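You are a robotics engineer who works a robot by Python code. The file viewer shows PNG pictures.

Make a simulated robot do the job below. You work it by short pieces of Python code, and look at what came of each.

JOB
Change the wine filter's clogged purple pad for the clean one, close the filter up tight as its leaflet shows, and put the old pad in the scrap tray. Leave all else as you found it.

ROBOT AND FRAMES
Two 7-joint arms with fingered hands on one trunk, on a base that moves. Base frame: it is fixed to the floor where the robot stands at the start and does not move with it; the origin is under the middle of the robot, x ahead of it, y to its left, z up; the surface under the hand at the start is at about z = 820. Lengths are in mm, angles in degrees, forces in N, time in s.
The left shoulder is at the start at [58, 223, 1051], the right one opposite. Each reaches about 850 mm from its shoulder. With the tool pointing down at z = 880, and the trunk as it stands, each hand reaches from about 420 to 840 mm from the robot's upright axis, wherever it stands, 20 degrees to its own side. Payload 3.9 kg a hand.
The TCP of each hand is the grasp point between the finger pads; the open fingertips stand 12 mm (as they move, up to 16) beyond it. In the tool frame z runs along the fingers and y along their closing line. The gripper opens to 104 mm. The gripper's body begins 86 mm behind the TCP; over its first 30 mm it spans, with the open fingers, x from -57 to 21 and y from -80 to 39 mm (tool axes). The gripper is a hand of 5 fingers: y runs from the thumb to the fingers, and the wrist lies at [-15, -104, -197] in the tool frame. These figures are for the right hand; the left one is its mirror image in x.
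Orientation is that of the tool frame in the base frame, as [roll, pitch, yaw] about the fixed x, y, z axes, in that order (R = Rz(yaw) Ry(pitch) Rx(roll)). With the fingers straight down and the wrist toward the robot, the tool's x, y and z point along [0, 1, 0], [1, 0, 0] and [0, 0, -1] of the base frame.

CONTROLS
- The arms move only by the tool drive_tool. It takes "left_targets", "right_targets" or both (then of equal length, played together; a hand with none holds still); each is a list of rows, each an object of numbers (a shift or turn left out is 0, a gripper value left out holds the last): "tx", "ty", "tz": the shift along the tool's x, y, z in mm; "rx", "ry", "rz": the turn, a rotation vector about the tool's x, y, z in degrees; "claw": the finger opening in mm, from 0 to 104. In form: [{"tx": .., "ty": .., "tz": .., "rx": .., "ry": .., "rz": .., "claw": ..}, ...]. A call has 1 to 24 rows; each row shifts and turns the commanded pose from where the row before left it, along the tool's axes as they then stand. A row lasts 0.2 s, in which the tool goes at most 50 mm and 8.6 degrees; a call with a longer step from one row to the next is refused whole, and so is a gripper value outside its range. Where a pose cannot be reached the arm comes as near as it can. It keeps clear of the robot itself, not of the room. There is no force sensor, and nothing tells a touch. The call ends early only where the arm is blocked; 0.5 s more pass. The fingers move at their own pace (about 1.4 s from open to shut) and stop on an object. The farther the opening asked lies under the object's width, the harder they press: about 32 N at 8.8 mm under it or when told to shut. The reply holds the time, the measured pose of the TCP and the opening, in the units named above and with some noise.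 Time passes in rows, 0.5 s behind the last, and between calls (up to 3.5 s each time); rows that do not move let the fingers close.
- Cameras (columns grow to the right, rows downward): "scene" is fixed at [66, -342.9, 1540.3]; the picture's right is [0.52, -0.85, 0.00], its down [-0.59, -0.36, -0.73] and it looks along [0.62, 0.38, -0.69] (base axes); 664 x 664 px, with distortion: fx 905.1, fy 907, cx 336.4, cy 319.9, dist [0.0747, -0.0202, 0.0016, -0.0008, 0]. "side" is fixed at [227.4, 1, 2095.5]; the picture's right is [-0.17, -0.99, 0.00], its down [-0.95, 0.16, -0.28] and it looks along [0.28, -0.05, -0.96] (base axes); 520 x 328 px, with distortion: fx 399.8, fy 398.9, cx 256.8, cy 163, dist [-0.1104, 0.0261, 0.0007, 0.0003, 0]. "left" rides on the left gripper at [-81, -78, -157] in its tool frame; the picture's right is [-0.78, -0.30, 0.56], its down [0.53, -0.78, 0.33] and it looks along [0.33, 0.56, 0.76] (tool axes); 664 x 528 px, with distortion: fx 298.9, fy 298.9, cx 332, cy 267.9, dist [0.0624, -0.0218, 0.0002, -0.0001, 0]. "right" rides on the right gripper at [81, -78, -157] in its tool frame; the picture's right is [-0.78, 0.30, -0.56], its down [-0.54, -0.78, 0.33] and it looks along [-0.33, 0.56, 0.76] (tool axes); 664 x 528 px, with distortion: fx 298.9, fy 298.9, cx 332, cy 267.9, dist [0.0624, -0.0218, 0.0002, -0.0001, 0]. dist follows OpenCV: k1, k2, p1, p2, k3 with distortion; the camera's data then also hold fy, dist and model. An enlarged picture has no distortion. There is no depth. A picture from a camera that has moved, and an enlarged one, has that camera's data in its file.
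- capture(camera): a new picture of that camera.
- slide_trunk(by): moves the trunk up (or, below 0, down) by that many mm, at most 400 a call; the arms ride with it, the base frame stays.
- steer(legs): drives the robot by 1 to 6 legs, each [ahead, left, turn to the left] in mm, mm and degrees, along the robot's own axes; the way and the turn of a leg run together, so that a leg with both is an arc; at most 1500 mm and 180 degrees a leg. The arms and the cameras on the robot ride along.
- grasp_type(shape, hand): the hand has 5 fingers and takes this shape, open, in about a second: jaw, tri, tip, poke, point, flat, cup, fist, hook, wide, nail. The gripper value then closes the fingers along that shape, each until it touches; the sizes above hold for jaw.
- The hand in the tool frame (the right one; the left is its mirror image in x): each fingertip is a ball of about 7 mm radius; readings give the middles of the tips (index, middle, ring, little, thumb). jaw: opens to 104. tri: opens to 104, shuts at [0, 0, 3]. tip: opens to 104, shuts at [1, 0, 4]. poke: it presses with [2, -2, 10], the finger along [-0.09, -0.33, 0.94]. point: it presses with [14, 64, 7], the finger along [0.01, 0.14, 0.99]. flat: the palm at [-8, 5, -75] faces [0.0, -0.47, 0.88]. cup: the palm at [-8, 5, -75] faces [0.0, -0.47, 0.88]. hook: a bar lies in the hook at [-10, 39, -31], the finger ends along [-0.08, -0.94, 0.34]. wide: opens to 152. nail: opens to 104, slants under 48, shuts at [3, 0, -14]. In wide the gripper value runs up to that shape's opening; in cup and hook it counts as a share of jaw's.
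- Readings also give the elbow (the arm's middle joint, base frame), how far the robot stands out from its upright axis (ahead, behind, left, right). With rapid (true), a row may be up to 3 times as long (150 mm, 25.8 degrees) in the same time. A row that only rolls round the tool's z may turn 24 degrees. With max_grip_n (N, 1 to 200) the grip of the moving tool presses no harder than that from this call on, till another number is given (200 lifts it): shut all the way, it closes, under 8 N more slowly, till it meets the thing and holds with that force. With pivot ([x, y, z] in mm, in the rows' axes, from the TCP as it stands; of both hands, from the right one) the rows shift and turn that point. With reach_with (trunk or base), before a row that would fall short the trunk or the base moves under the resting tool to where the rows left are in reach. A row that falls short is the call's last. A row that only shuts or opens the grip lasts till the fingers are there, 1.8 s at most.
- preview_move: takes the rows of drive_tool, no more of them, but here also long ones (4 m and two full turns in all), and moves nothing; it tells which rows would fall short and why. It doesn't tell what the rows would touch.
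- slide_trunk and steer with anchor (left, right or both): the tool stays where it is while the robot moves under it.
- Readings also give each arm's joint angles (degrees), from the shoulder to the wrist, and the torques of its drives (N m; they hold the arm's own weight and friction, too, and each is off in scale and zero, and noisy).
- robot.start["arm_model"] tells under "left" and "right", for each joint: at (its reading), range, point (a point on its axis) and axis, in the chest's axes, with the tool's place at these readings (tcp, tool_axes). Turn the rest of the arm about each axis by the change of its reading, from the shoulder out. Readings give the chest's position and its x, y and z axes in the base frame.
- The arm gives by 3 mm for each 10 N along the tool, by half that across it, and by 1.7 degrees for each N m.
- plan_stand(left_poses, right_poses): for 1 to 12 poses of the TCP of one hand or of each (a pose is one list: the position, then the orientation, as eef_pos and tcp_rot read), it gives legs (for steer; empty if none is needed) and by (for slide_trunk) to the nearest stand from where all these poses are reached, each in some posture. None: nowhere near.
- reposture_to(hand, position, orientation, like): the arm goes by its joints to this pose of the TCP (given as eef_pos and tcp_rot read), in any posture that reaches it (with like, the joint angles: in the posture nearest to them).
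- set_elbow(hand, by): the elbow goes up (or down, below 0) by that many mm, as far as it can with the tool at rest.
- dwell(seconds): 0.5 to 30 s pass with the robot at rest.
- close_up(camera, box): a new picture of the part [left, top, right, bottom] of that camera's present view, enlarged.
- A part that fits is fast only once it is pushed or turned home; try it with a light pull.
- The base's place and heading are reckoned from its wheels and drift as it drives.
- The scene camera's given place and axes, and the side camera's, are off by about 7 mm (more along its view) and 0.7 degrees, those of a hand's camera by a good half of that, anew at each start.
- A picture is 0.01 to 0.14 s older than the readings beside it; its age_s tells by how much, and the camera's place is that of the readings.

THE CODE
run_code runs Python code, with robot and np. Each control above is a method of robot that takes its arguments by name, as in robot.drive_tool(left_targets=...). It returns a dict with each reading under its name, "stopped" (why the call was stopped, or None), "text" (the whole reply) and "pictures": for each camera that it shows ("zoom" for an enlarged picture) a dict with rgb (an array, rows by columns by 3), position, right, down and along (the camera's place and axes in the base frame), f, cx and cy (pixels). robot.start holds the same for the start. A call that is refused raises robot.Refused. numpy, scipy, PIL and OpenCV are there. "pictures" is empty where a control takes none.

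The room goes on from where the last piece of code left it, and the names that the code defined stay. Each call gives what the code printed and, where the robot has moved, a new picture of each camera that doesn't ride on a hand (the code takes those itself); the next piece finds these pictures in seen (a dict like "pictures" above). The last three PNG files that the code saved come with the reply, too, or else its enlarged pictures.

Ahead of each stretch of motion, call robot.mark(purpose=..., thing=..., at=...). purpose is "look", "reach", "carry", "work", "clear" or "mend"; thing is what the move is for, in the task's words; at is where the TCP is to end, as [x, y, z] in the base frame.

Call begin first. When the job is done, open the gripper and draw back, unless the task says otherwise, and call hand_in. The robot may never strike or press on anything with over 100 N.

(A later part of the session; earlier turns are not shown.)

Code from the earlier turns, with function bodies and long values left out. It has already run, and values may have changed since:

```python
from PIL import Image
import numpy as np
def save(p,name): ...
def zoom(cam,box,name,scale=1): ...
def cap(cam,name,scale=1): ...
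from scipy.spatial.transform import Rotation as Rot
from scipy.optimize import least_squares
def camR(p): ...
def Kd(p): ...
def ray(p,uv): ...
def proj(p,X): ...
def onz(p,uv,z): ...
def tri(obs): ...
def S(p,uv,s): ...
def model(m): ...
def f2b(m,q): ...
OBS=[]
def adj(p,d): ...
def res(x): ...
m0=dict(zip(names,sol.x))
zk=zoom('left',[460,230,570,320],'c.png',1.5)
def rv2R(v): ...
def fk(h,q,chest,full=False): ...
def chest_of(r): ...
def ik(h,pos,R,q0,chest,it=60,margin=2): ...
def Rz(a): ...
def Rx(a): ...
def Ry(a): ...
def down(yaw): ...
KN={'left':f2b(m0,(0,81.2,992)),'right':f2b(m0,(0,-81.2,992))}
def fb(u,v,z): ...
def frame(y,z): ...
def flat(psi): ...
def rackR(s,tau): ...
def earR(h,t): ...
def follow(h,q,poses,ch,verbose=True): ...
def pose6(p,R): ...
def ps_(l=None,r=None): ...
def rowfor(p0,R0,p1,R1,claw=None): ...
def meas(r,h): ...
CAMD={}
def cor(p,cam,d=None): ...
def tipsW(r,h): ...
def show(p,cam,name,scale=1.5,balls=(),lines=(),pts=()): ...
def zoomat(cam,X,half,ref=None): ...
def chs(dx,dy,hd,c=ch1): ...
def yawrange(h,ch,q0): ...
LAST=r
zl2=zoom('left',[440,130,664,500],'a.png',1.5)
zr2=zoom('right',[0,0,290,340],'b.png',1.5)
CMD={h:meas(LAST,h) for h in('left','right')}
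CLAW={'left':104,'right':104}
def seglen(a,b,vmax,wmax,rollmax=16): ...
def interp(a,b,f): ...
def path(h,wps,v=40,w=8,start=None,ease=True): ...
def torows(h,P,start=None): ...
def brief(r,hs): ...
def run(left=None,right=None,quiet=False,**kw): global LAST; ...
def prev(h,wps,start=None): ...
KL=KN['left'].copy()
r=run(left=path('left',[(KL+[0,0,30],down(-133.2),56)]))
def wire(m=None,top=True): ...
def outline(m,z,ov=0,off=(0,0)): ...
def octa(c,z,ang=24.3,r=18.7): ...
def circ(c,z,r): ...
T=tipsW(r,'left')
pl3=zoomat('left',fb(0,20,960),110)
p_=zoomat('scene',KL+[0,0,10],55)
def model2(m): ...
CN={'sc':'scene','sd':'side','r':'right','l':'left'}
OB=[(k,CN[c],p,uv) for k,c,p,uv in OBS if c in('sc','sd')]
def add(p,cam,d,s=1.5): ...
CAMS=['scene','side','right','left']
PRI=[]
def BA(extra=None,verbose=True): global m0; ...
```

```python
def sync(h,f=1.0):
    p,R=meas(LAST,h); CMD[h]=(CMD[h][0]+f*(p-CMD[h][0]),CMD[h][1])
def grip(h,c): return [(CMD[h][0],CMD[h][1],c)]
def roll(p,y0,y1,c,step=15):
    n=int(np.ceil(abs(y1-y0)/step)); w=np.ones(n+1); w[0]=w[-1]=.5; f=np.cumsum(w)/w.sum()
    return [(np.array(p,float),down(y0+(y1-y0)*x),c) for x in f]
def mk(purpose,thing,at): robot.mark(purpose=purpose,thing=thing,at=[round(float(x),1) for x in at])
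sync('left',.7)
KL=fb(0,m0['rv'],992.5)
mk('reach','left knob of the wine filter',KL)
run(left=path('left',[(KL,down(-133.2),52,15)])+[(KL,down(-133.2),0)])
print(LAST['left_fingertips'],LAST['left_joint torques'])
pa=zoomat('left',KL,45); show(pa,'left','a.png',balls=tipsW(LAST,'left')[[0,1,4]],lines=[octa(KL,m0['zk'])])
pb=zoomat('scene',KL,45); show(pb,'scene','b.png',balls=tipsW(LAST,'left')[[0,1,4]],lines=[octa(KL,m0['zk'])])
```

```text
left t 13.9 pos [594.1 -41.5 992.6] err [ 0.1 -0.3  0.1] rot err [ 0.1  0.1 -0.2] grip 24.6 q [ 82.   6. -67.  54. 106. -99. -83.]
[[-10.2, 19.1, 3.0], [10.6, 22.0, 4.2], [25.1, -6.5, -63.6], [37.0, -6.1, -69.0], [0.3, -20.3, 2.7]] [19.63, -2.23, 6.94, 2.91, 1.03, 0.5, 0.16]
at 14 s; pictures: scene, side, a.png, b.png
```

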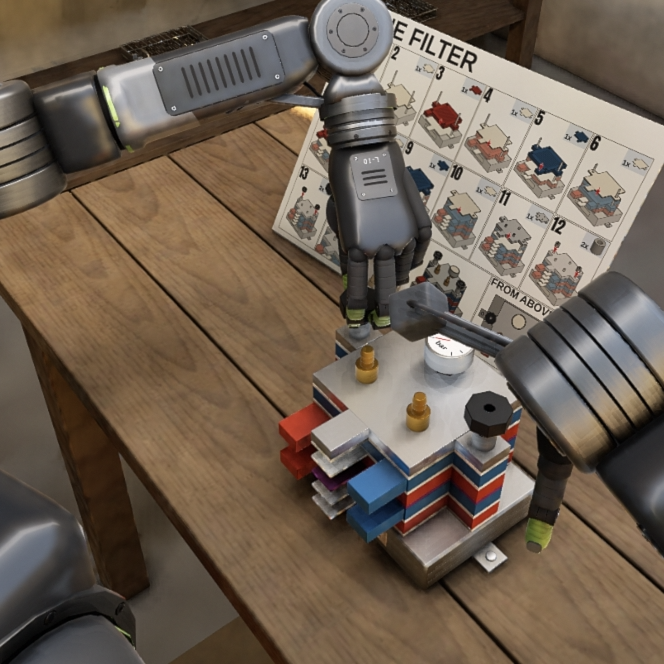

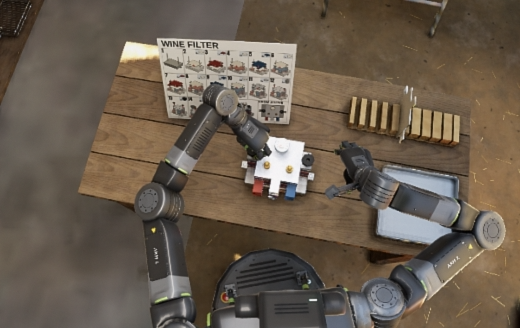

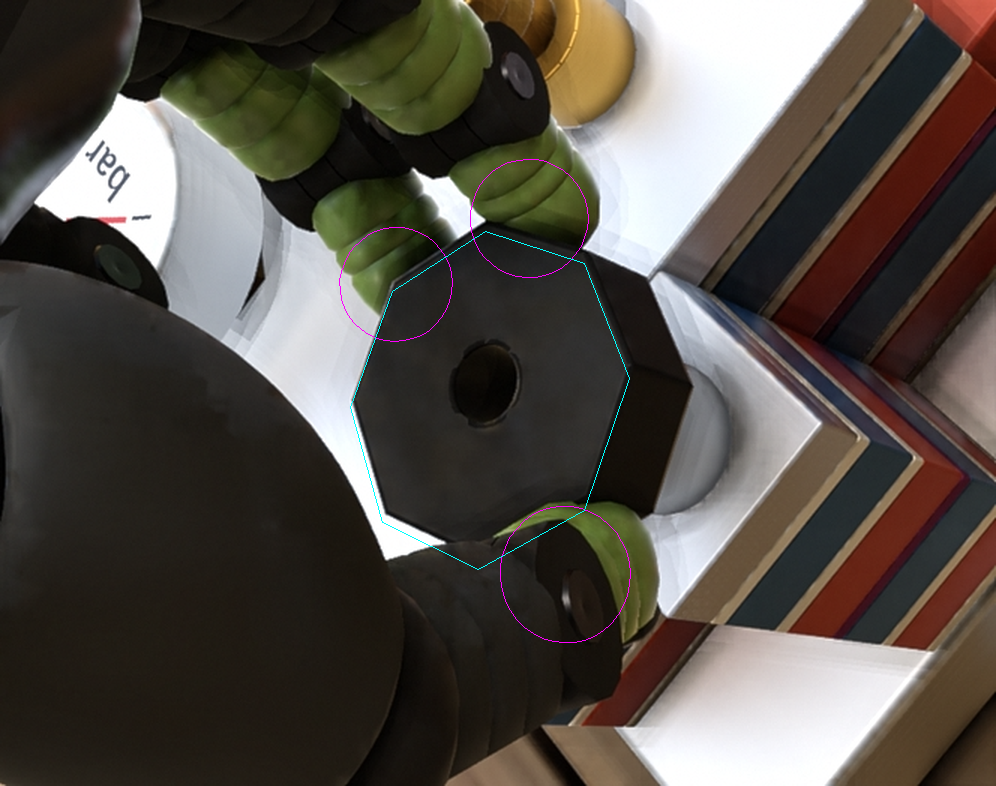

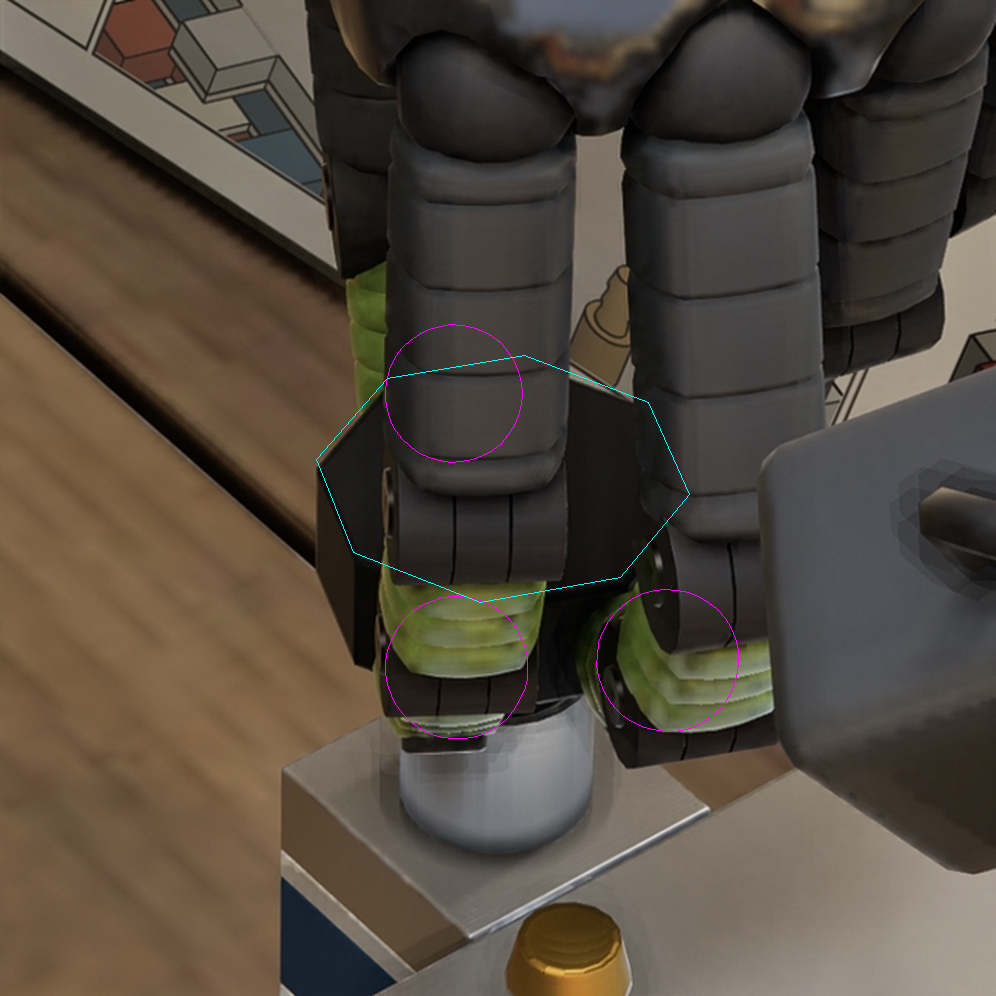

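```python
mk('work','unscrew the left knob',KL)
run(left=roll(KL,-133.2,91.8,0,step=12))
print(LAST['left_fingertips'],LAST['left_joint torques'])
pa1=zoomat('left',KL,45); show(pa1,'left','a.png',balls=tipsW(LAST,'left')[[0,1,4]],lines=[octa(KL,m0['zk']),wire()])
pb=zoomat('right',KL,45); show(pb,'right','b.png',balls=tipsW(LAST,'left')[[0,1,4]],lines=[octa(KL,m0['zk']),wire()])
pc_=zoomat('scene',KL,45); show(pc_,'scene','c.png',balls=tipsW(LAST,'left')[[0,1,4]],lines=[octa(KL,m0['zk'])])
```

```text
left t 18.5 pos [595.5 -42.5 995.1] err [ 1.5 -1.3  2.6] rot err [-0.2 -0.4 -0.3] grip 23.6 q [ 100.  -10. -104.   57.   91. -115.  155.]
[[-10.8, 18.6, 4.3], [8.6, 20.6, 3.1], [24.7, -3.8, -66.1], [37.0, -6.1, -69.0], [-1.5, -21.6, 2.7]] [15.35, 0.25, 4.79, -0.4, 0.33, -1.76, 0.0]
at 19 s; pictures: scene, side, a.png, b.png, c.png
```

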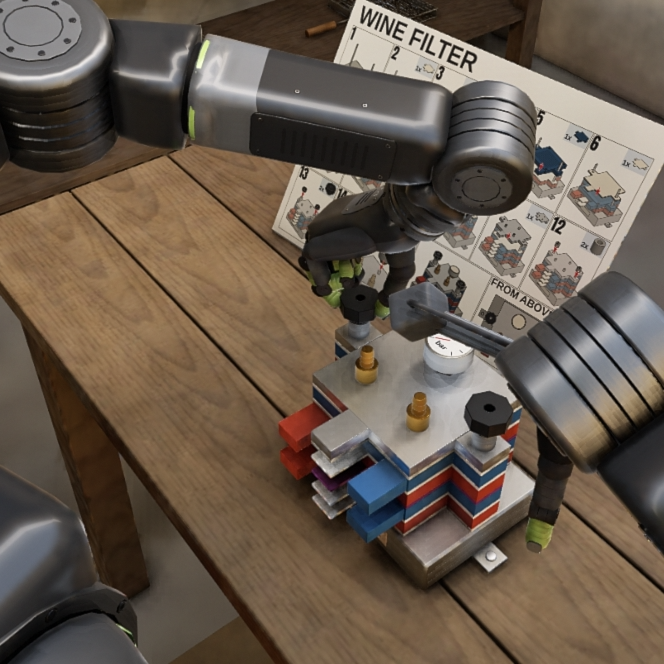

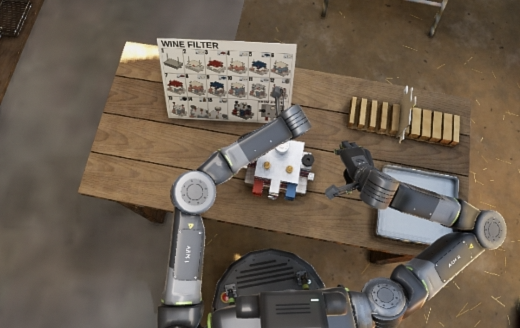

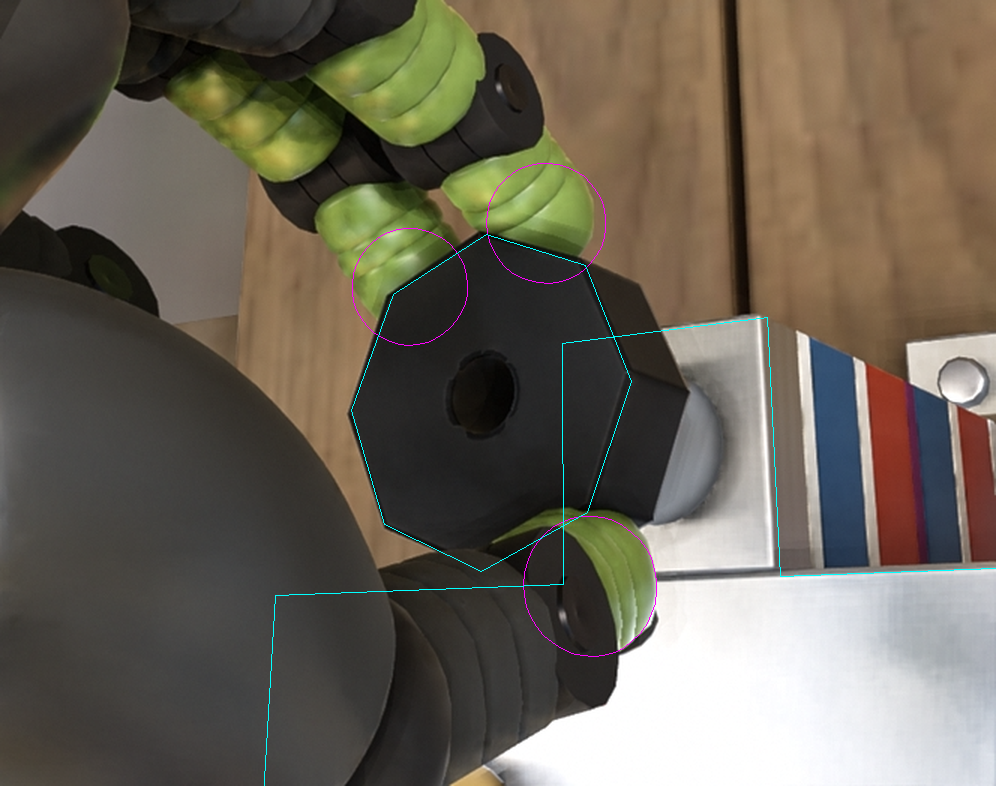

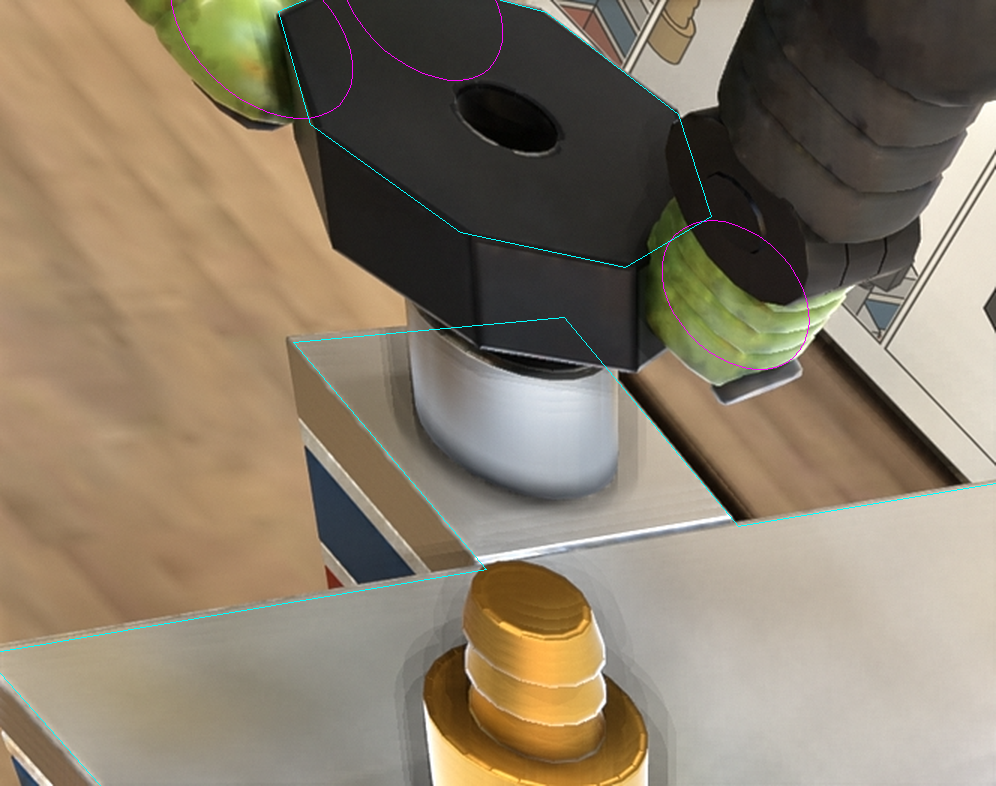

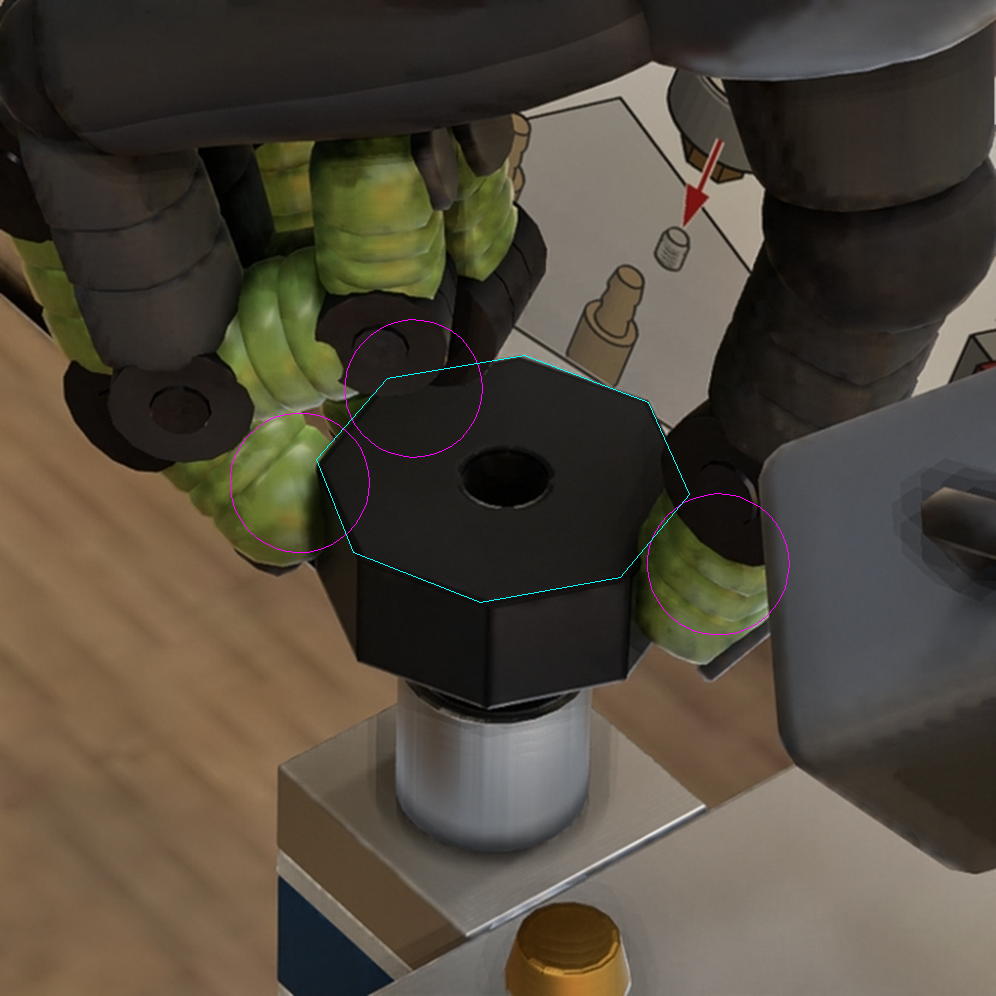

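```python
zr3=robot.close_up(camera='right',box=[0,0,290,340])['pictures']['zoom']
a=np.asarray(zr2['rgb'])[0:140,70:210]; b=np.asarray(zr3['rgb'])[0:140,70:210]
Image.fromarray(np.hstack([a,b]).astype(np.uint8)).resize((1400,700),Image.LANCZOS).save('a.png')
def pick(p,cam,X,s=1.5): return (proj(cor(p,cam),X)+.5)*s-.5
print(pick(zr3,'right',[fb(0,m0['rv'],z) for z in(996,997)],5))
print(pick(pc_,'scene',[fb(0,m0['rv'],z) for z in(996,997)]))
a=np.asarray(pa['rgb'])[215:305,280:370]; b=np.asarray(pa1['rgb'])[220:310,278:368]
im=np.hstack([a,b]).astype(float); im=np.clip((im/255)**.5*400,0,255)
Image.fromarray(im.astype(np.uint8)).resize((1260,630),Image.LANCZOS).save('b.png')
```

```text
[[694.8 156.5]
 [694.1 146. ]]
[[502.5 476.6]
 [502.7 469.1]]
at 19 s; pictures: a.png, b.png
```

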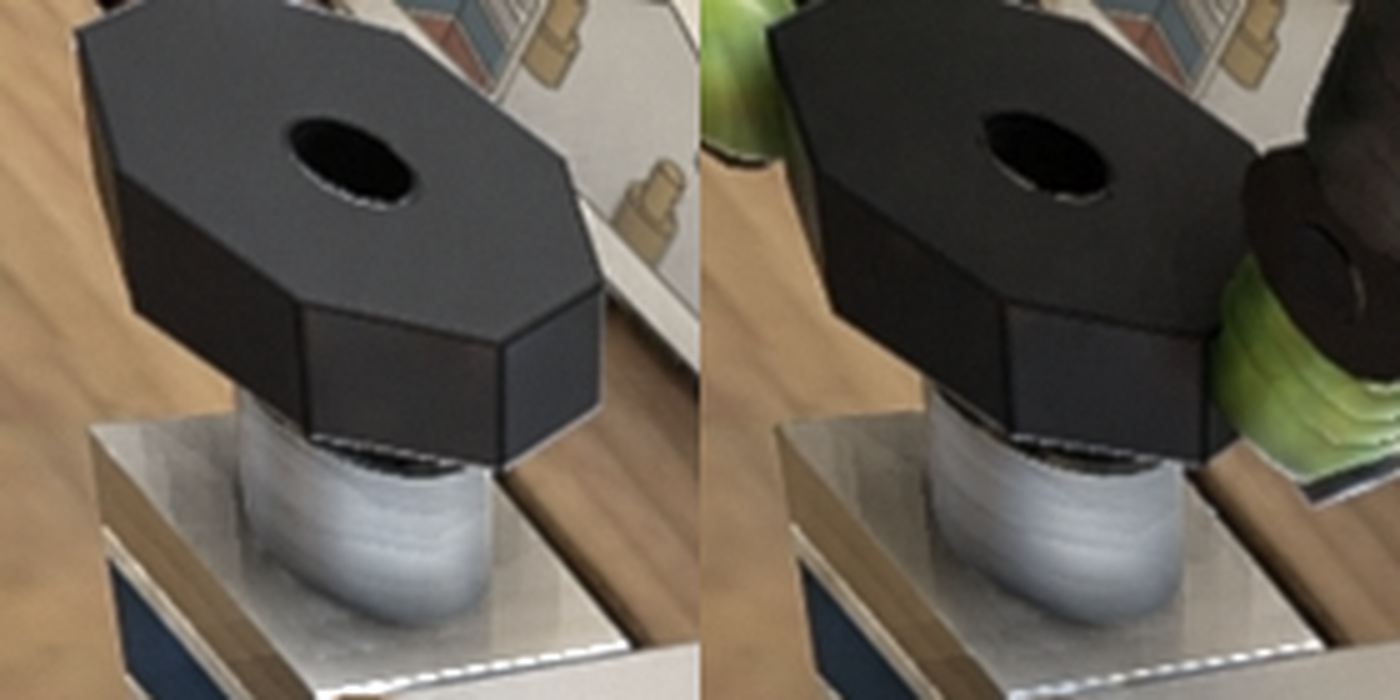

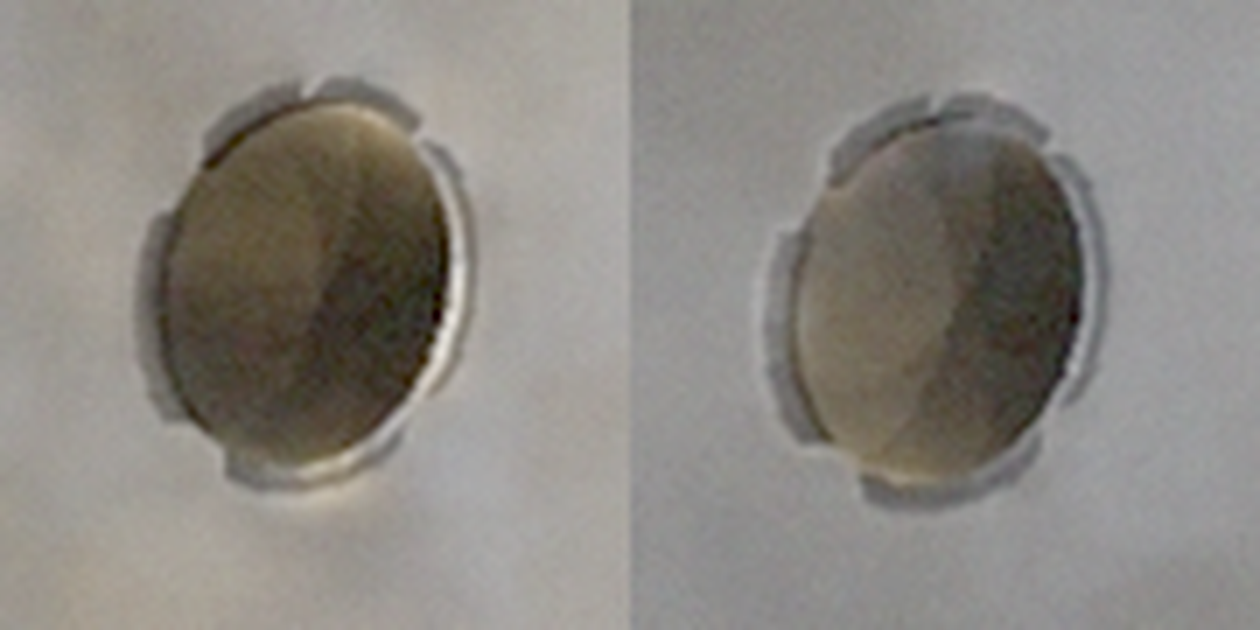

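```python
def stroke(h,P,yfrom,y0,y1,pull=0,op=46,step=14,back=22,dz=0):
    """open, roll back from yfrom to y0, shut, turn to y1"""
    P=np.array(P,float); c0=CMD[h][0]
    rows=grip(h,op)
    if np.linalg.norm(c0-P)>1e-6: rows+=[(P,down(yfrom),op)]
    rows+=roll(P,yfrom,y0,op,step=back)+[(P,down(y0),op),(P,down(y0),0)]
    run(**{h:rows},quiet=True)
    P2=P+[0,0,pull]; rows=[(P2,down(y0),0)] if pull else []
    run(**{h:rows+roll(P2,y0,y1,0,step=step)})
def look_knob(h,K,cams=('scene',)):
    out=[]
    for cam,nm in zip(cams,'abc'):
        p=zoomat(cam,K,40); show(p,cam,nm+'.png',lines=[octa(K,m0['zk']),wire()]); out.append(p)
    return out
stroke('left',KL+[0,0,.5],91.8,-133.2,70,pull=2.5)
print(LAST['left_fingertips'],LAST['left_joint torques'])
o=look_knob('left',KL,('scene','right','left'))
```

```text
left t 28.2 pos [596.5 -42.8 995.6] err [ 2.5 -1.6  0.1] rot err [-0.5 -0.4 -0.5] grip 22.9 q [  99.   -4.  -98.   72.   77. -113.  142.]
[[-9.9, 18.4, 4.1], [10.0, 21.6, 3.6], [24.7, -3.7, -65.6], [36.8, -4.7, -71.5], [-1.7, -21.3, 2.5]] [16.34, 1.41, 6.45, 0.64, 0.83, -3.19, -0.22]
at 28 s; pictures: scene, side, a.png, b.png, c.png
```

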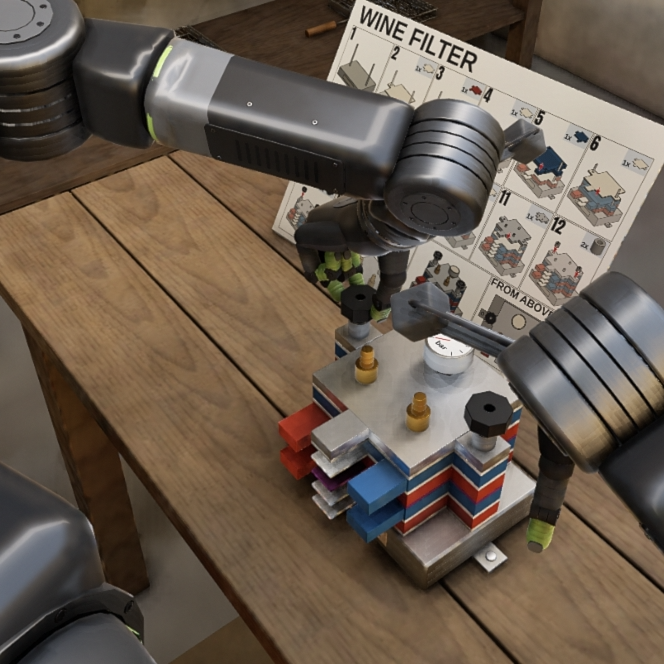

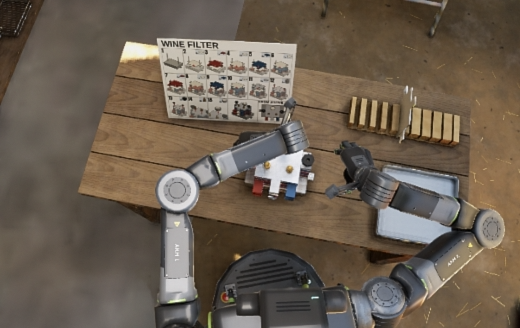

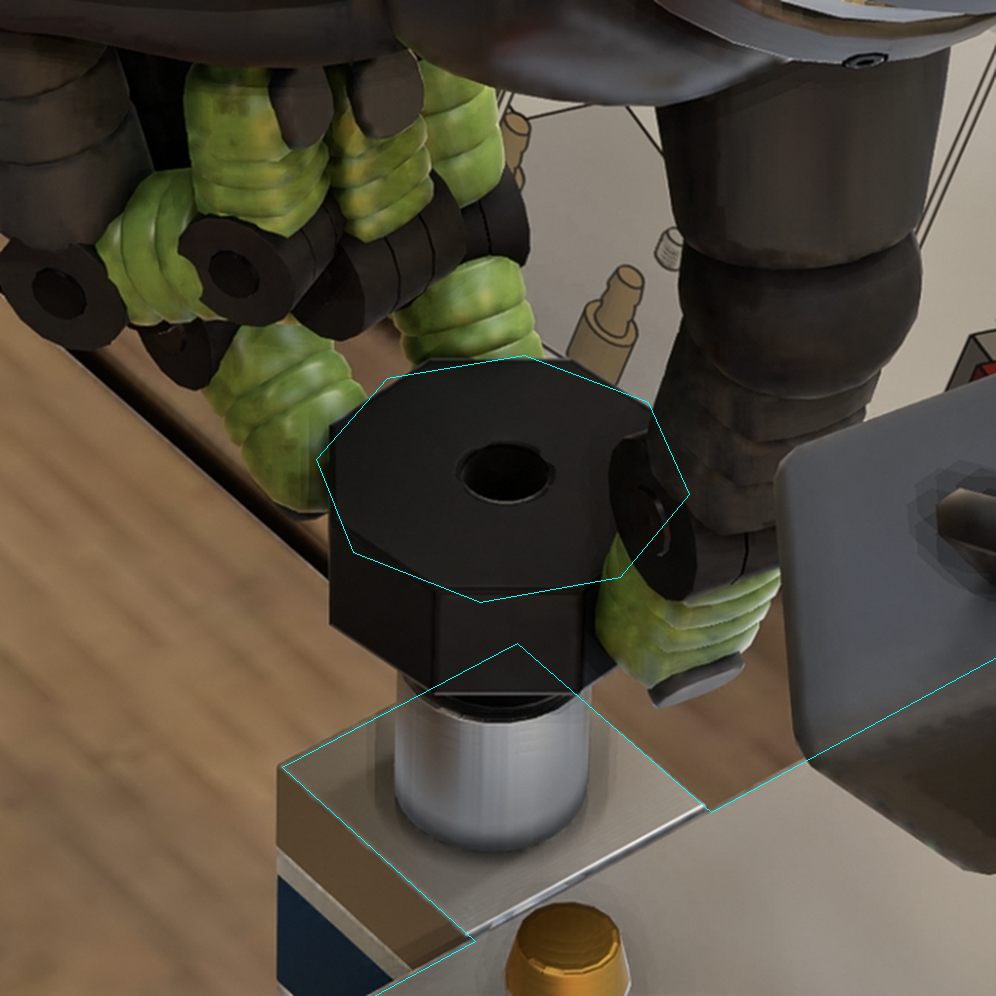

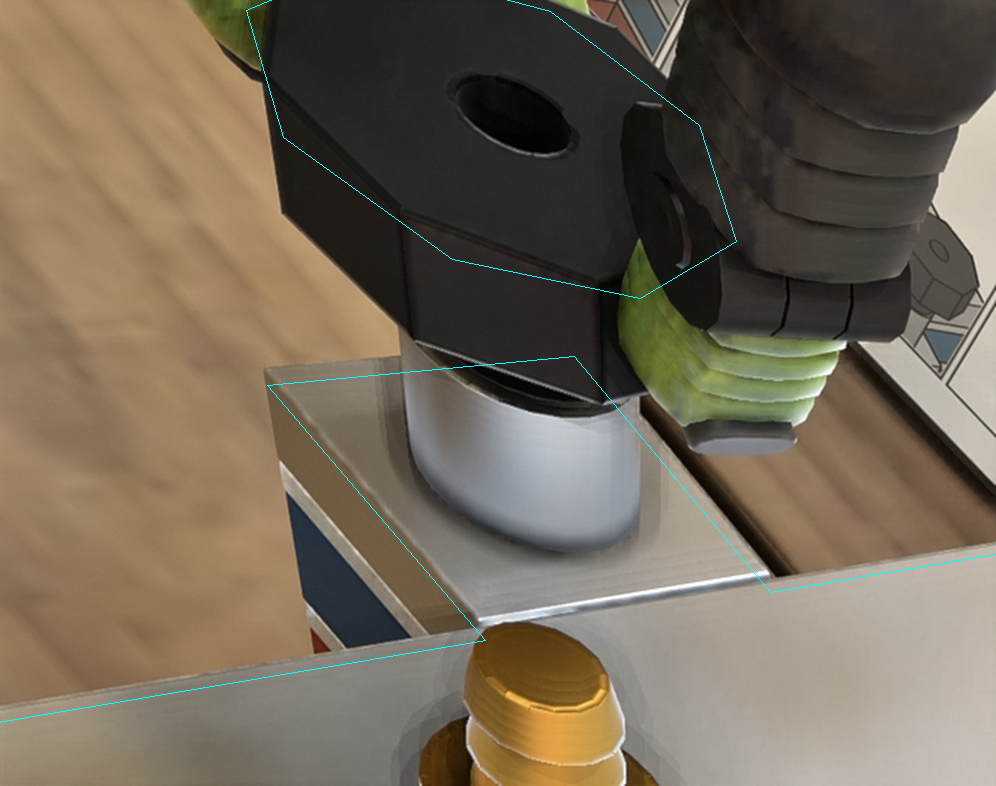

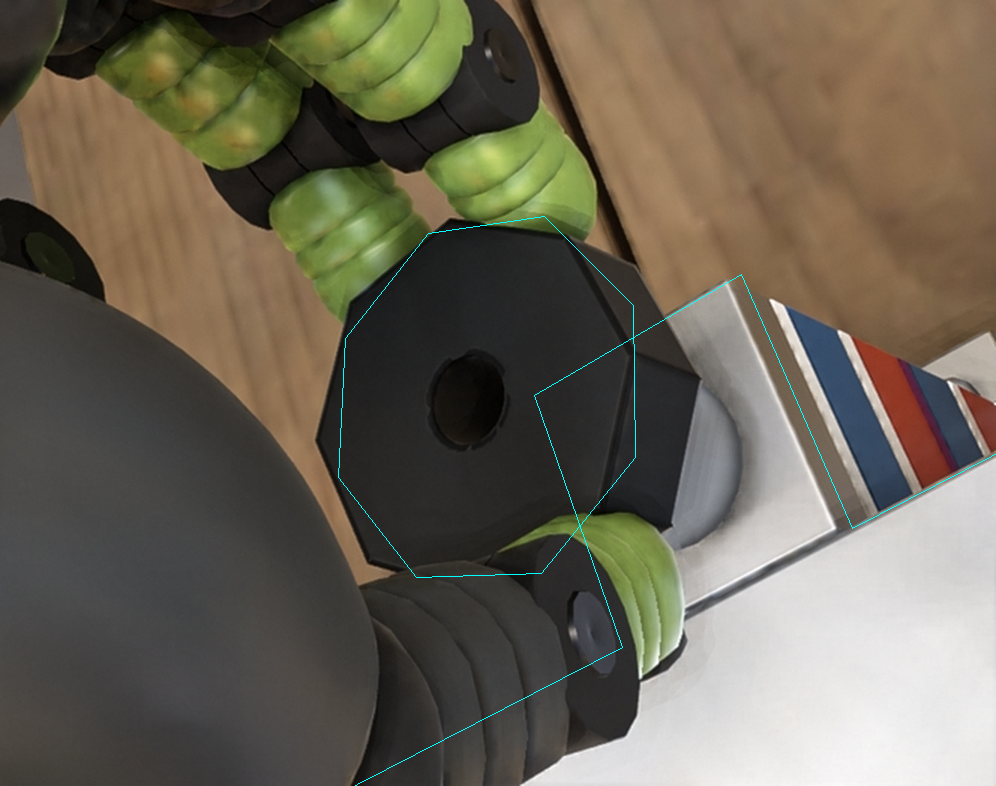

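```python
def hole_scene(K,z0=996):
    """knob's bore in the scene camera -> height of the knob top"""
    p=zoomat('scene',K,40); return p
stroke('left',KL+[0,0,1.2],70,-155,50,pull=2.5,step=17)
print(LAST['left_fingertips'],LAST['left_joint torques'])
o=look_knob('left',KL,('scene','left'))
```

```text
left t 37.6 pos [595.4 -44.1 998.2] err [ 1.4 -2.9  2. ] rot err [-0.5 -0.3 -0. ] grip 22.3 q [ 108.   -0. -107.   84.   80.  -99.  131.]
[[-9.3, 19.1, 4.2], [9.4, 19.2, 4.1], [25.0, -3.9, -64.7], [38.3, -5.7, -71.1], [-1.7, -22.1, 2.0]] [15.96, 2.24, 5.65, -0.74, 0.43, -2.44, -0.19]
at 38 s; pictures: scene, side, a.png, b.png
```

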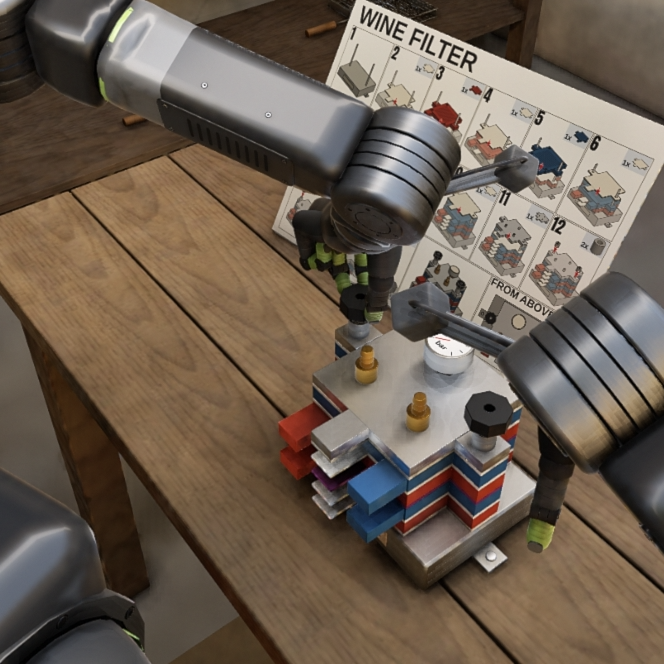

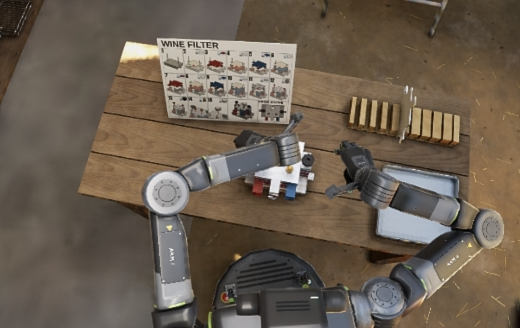

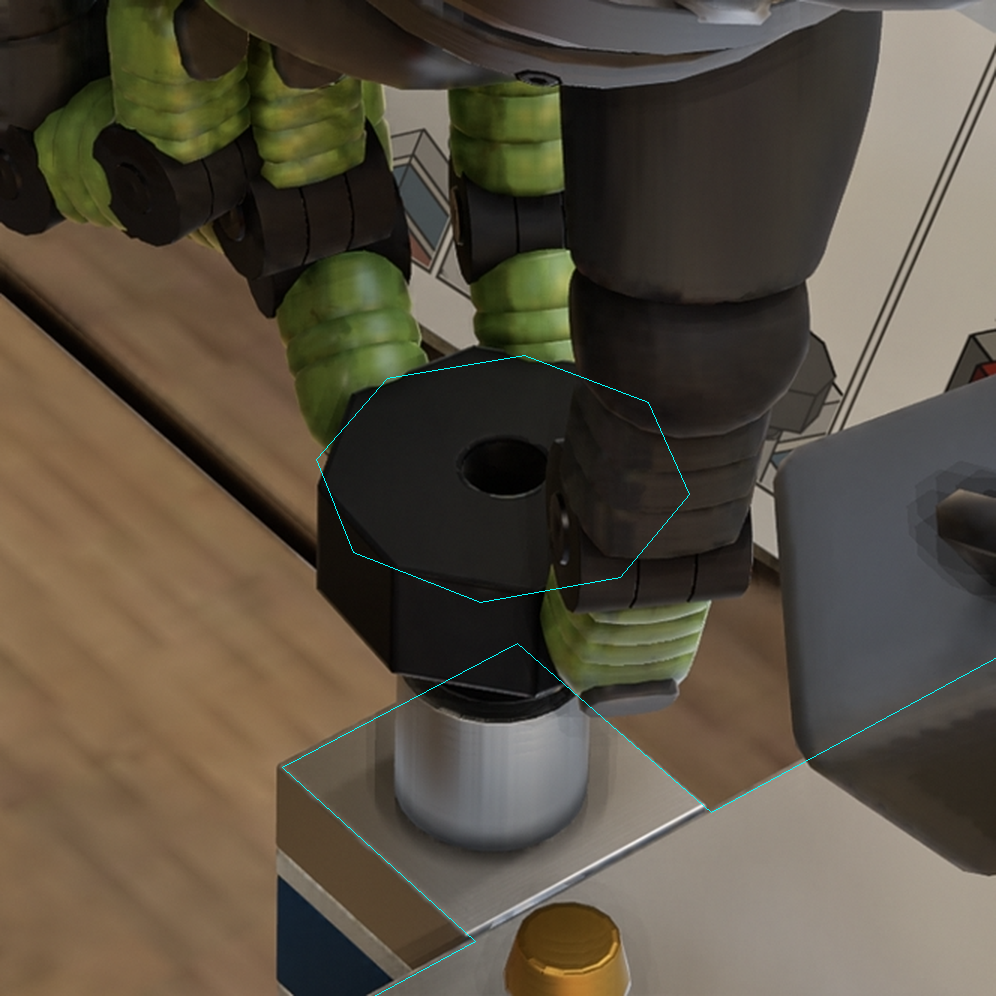

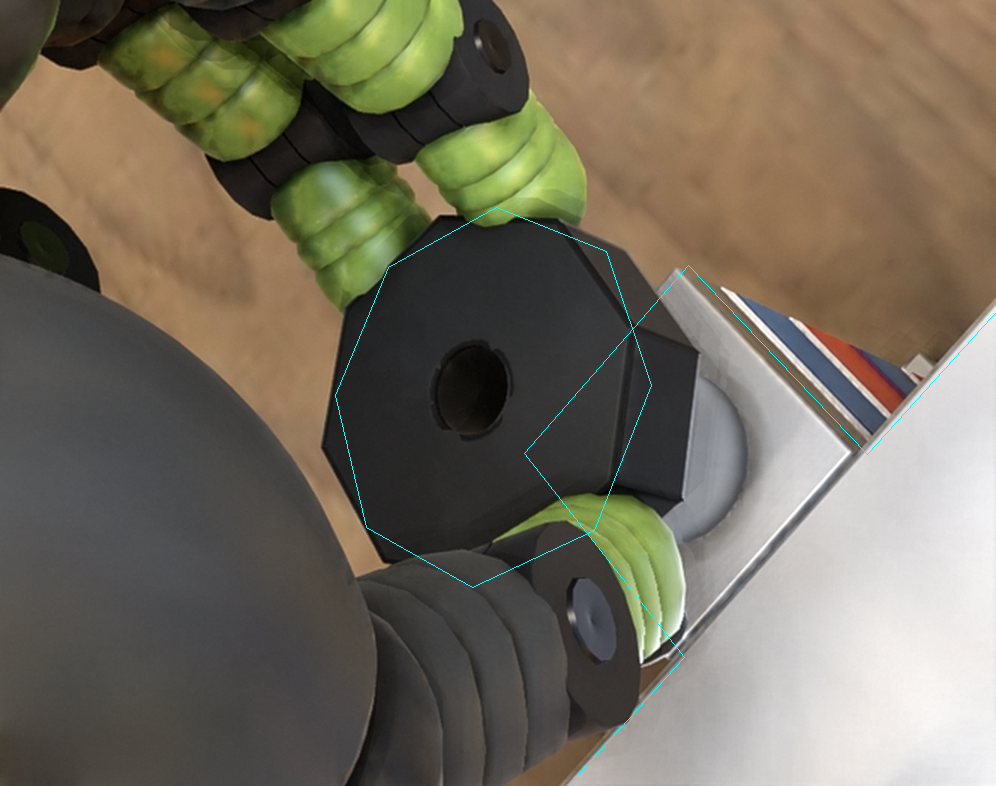

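```python
V=np.array([onz(*S(cor(o[1],'left'),uv,1.5),998) for uv in [(440,216),(566,219),(633,331),(388,560),(323,446),(348,301)]])
c=onz(*S(cor(o[1],'left'),(472,390),1.5),998); print(c,(np.degrees(np.arctan2(*(V-c)[:,1::-1].T))+22.5)%45)
KL=np.array([595,-42.3,992.5])
y0=-180+np.mean((np.degrees(np.arctan2(*(V-c)[:,1::-1].T))+22.5)%45); print(y0)
if y0<-160: y0+=45
stroke('left',KL+[0,0,1.5],50,y0,60,pull=0,step=17)
print(LAST['left_fingertips'],LAST['left_joint torques'])
o=look_knob('left',KL,('scene','left'))
```

```text
[593.7 -41.1 998. ] [18.6 16.  17.5 19.  18.  16.2]
-162.4591839716743
left t 45.7 pos [596.8 -43.7 996.6] err [ 1.8 -1.4  2.6] rot err [-0.1 -0.4  0.3] grip 21.0 q [  98.   -2.  -96.   77.   72. -112.  135.]
[[-10.8, 17.3, 3.5], [10.0, 20.5, 3.4], [26.2, -4.6, -66.0], [37.2, -5.2, -70.0], [-1.8, -22.6, 2.6]] [15.4, 1.5, 6.16, -0.36, 0.27, -2.1, -0.14]
at 46 s; pictures: scene, side, a.png, b.png
```

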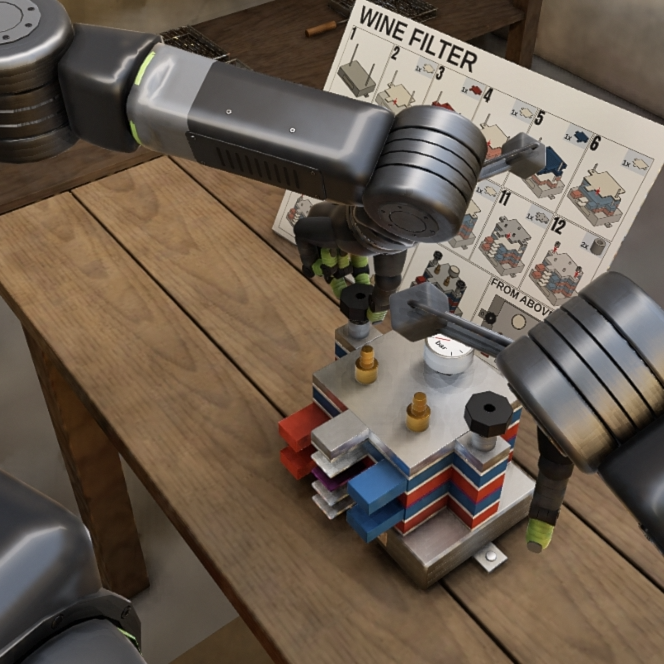

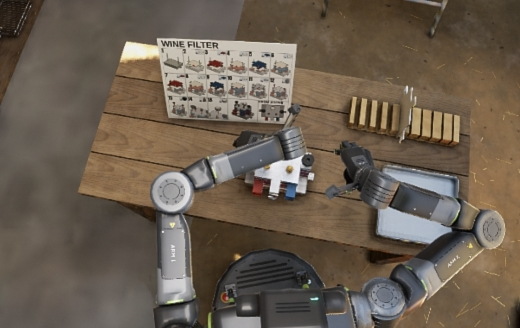

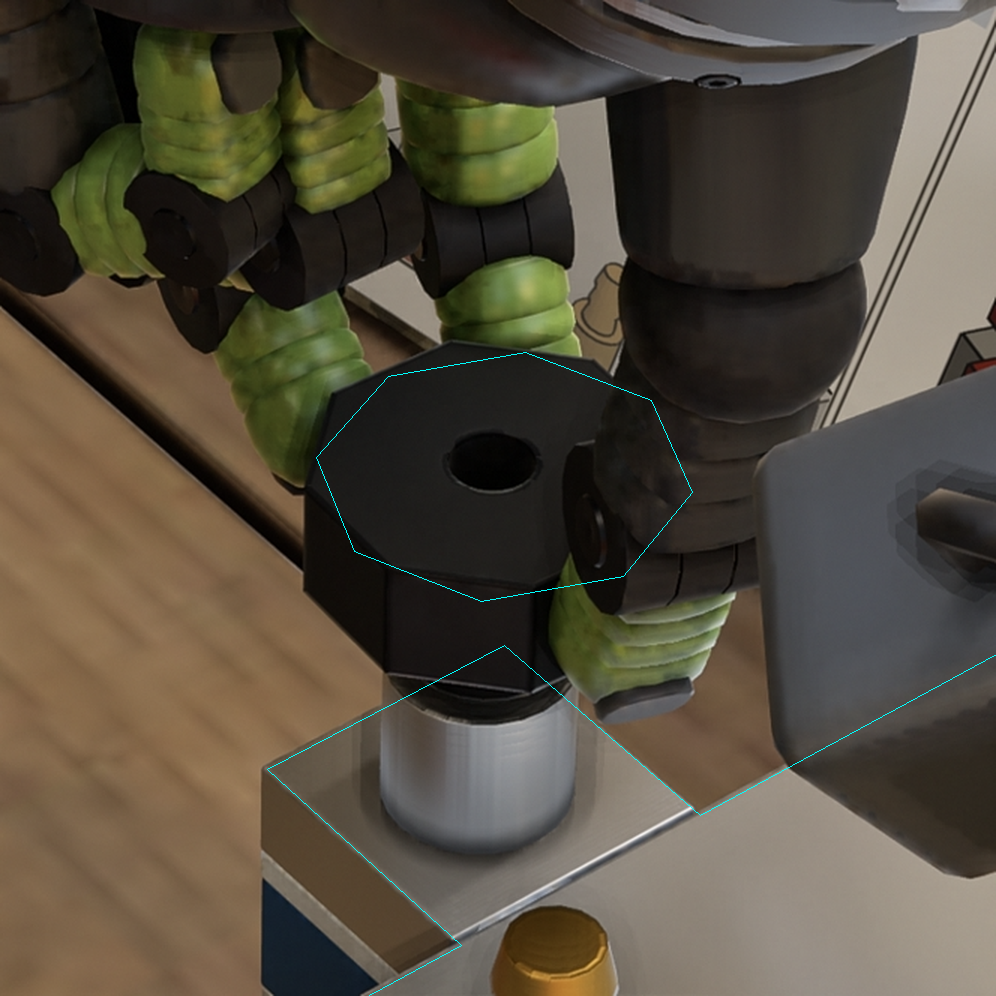

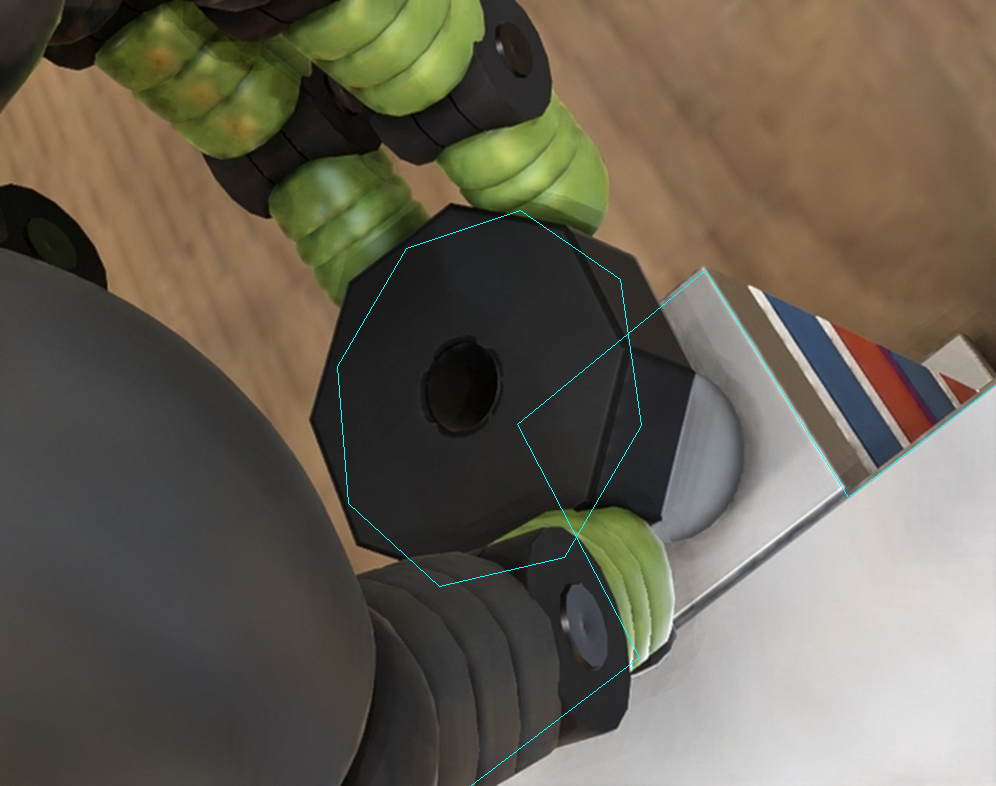

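```python
q=cor(zk,'left'); c=onz(*S(q,(472,357),1.5),996)
for z in(986,983,980,977): print(z,(proj(q,[c[0],c[1],z])*1.5).round())
print(np.linalg.norm(onz(*S(q,(397,357),1.5),996)-onz(*S(q,(548,357),1.5),996)))
for z in(970,972,974): print(z,pick(o[0],'scene',[np.r_[fb(0,m0['rv'],0)[:2]-9.5*np.array([.866,.5]),z]]))
KL=np.array([594,-41.3,992.5])
stroke('left',KL+[0,0,2.5],60,-165,60,pull=0,step=17)
print(LAST['left_fingertips'],LAST['left_joint torques'])
o=look_knob('left',KL,('scene','left'))
```

```text
986 [[488. 404.]]
983 [[493. 417.]]
980 [[497. 430.]]
977 [[501. 442.]]
8.543428852034587
970 [[482.4 734. ]]
972 [[482.8 719.4]]
974 [[483.2 704.8]]
left t 55.1 pos [594.9 -40.7 997.6] err [0.9 0.6 2.6] rot err [-0.2 -0.5  0. ] grip 23.1 q [ 104.   -2. -104.   78.   80. -106.  137.]
[[-10.1, 19.0, 4.0], [4.4, 20.5, 2.6], [25.1, -5.3, -65.2], [37.1, -4.9, -70.8], [-4.2, -22.5, 2.5]] [12.84, -0.39, 5.92, 0.34, 1.08, -1.21, -0.19]
at 55 s; pictures: scene, side, a.png, b.png
```

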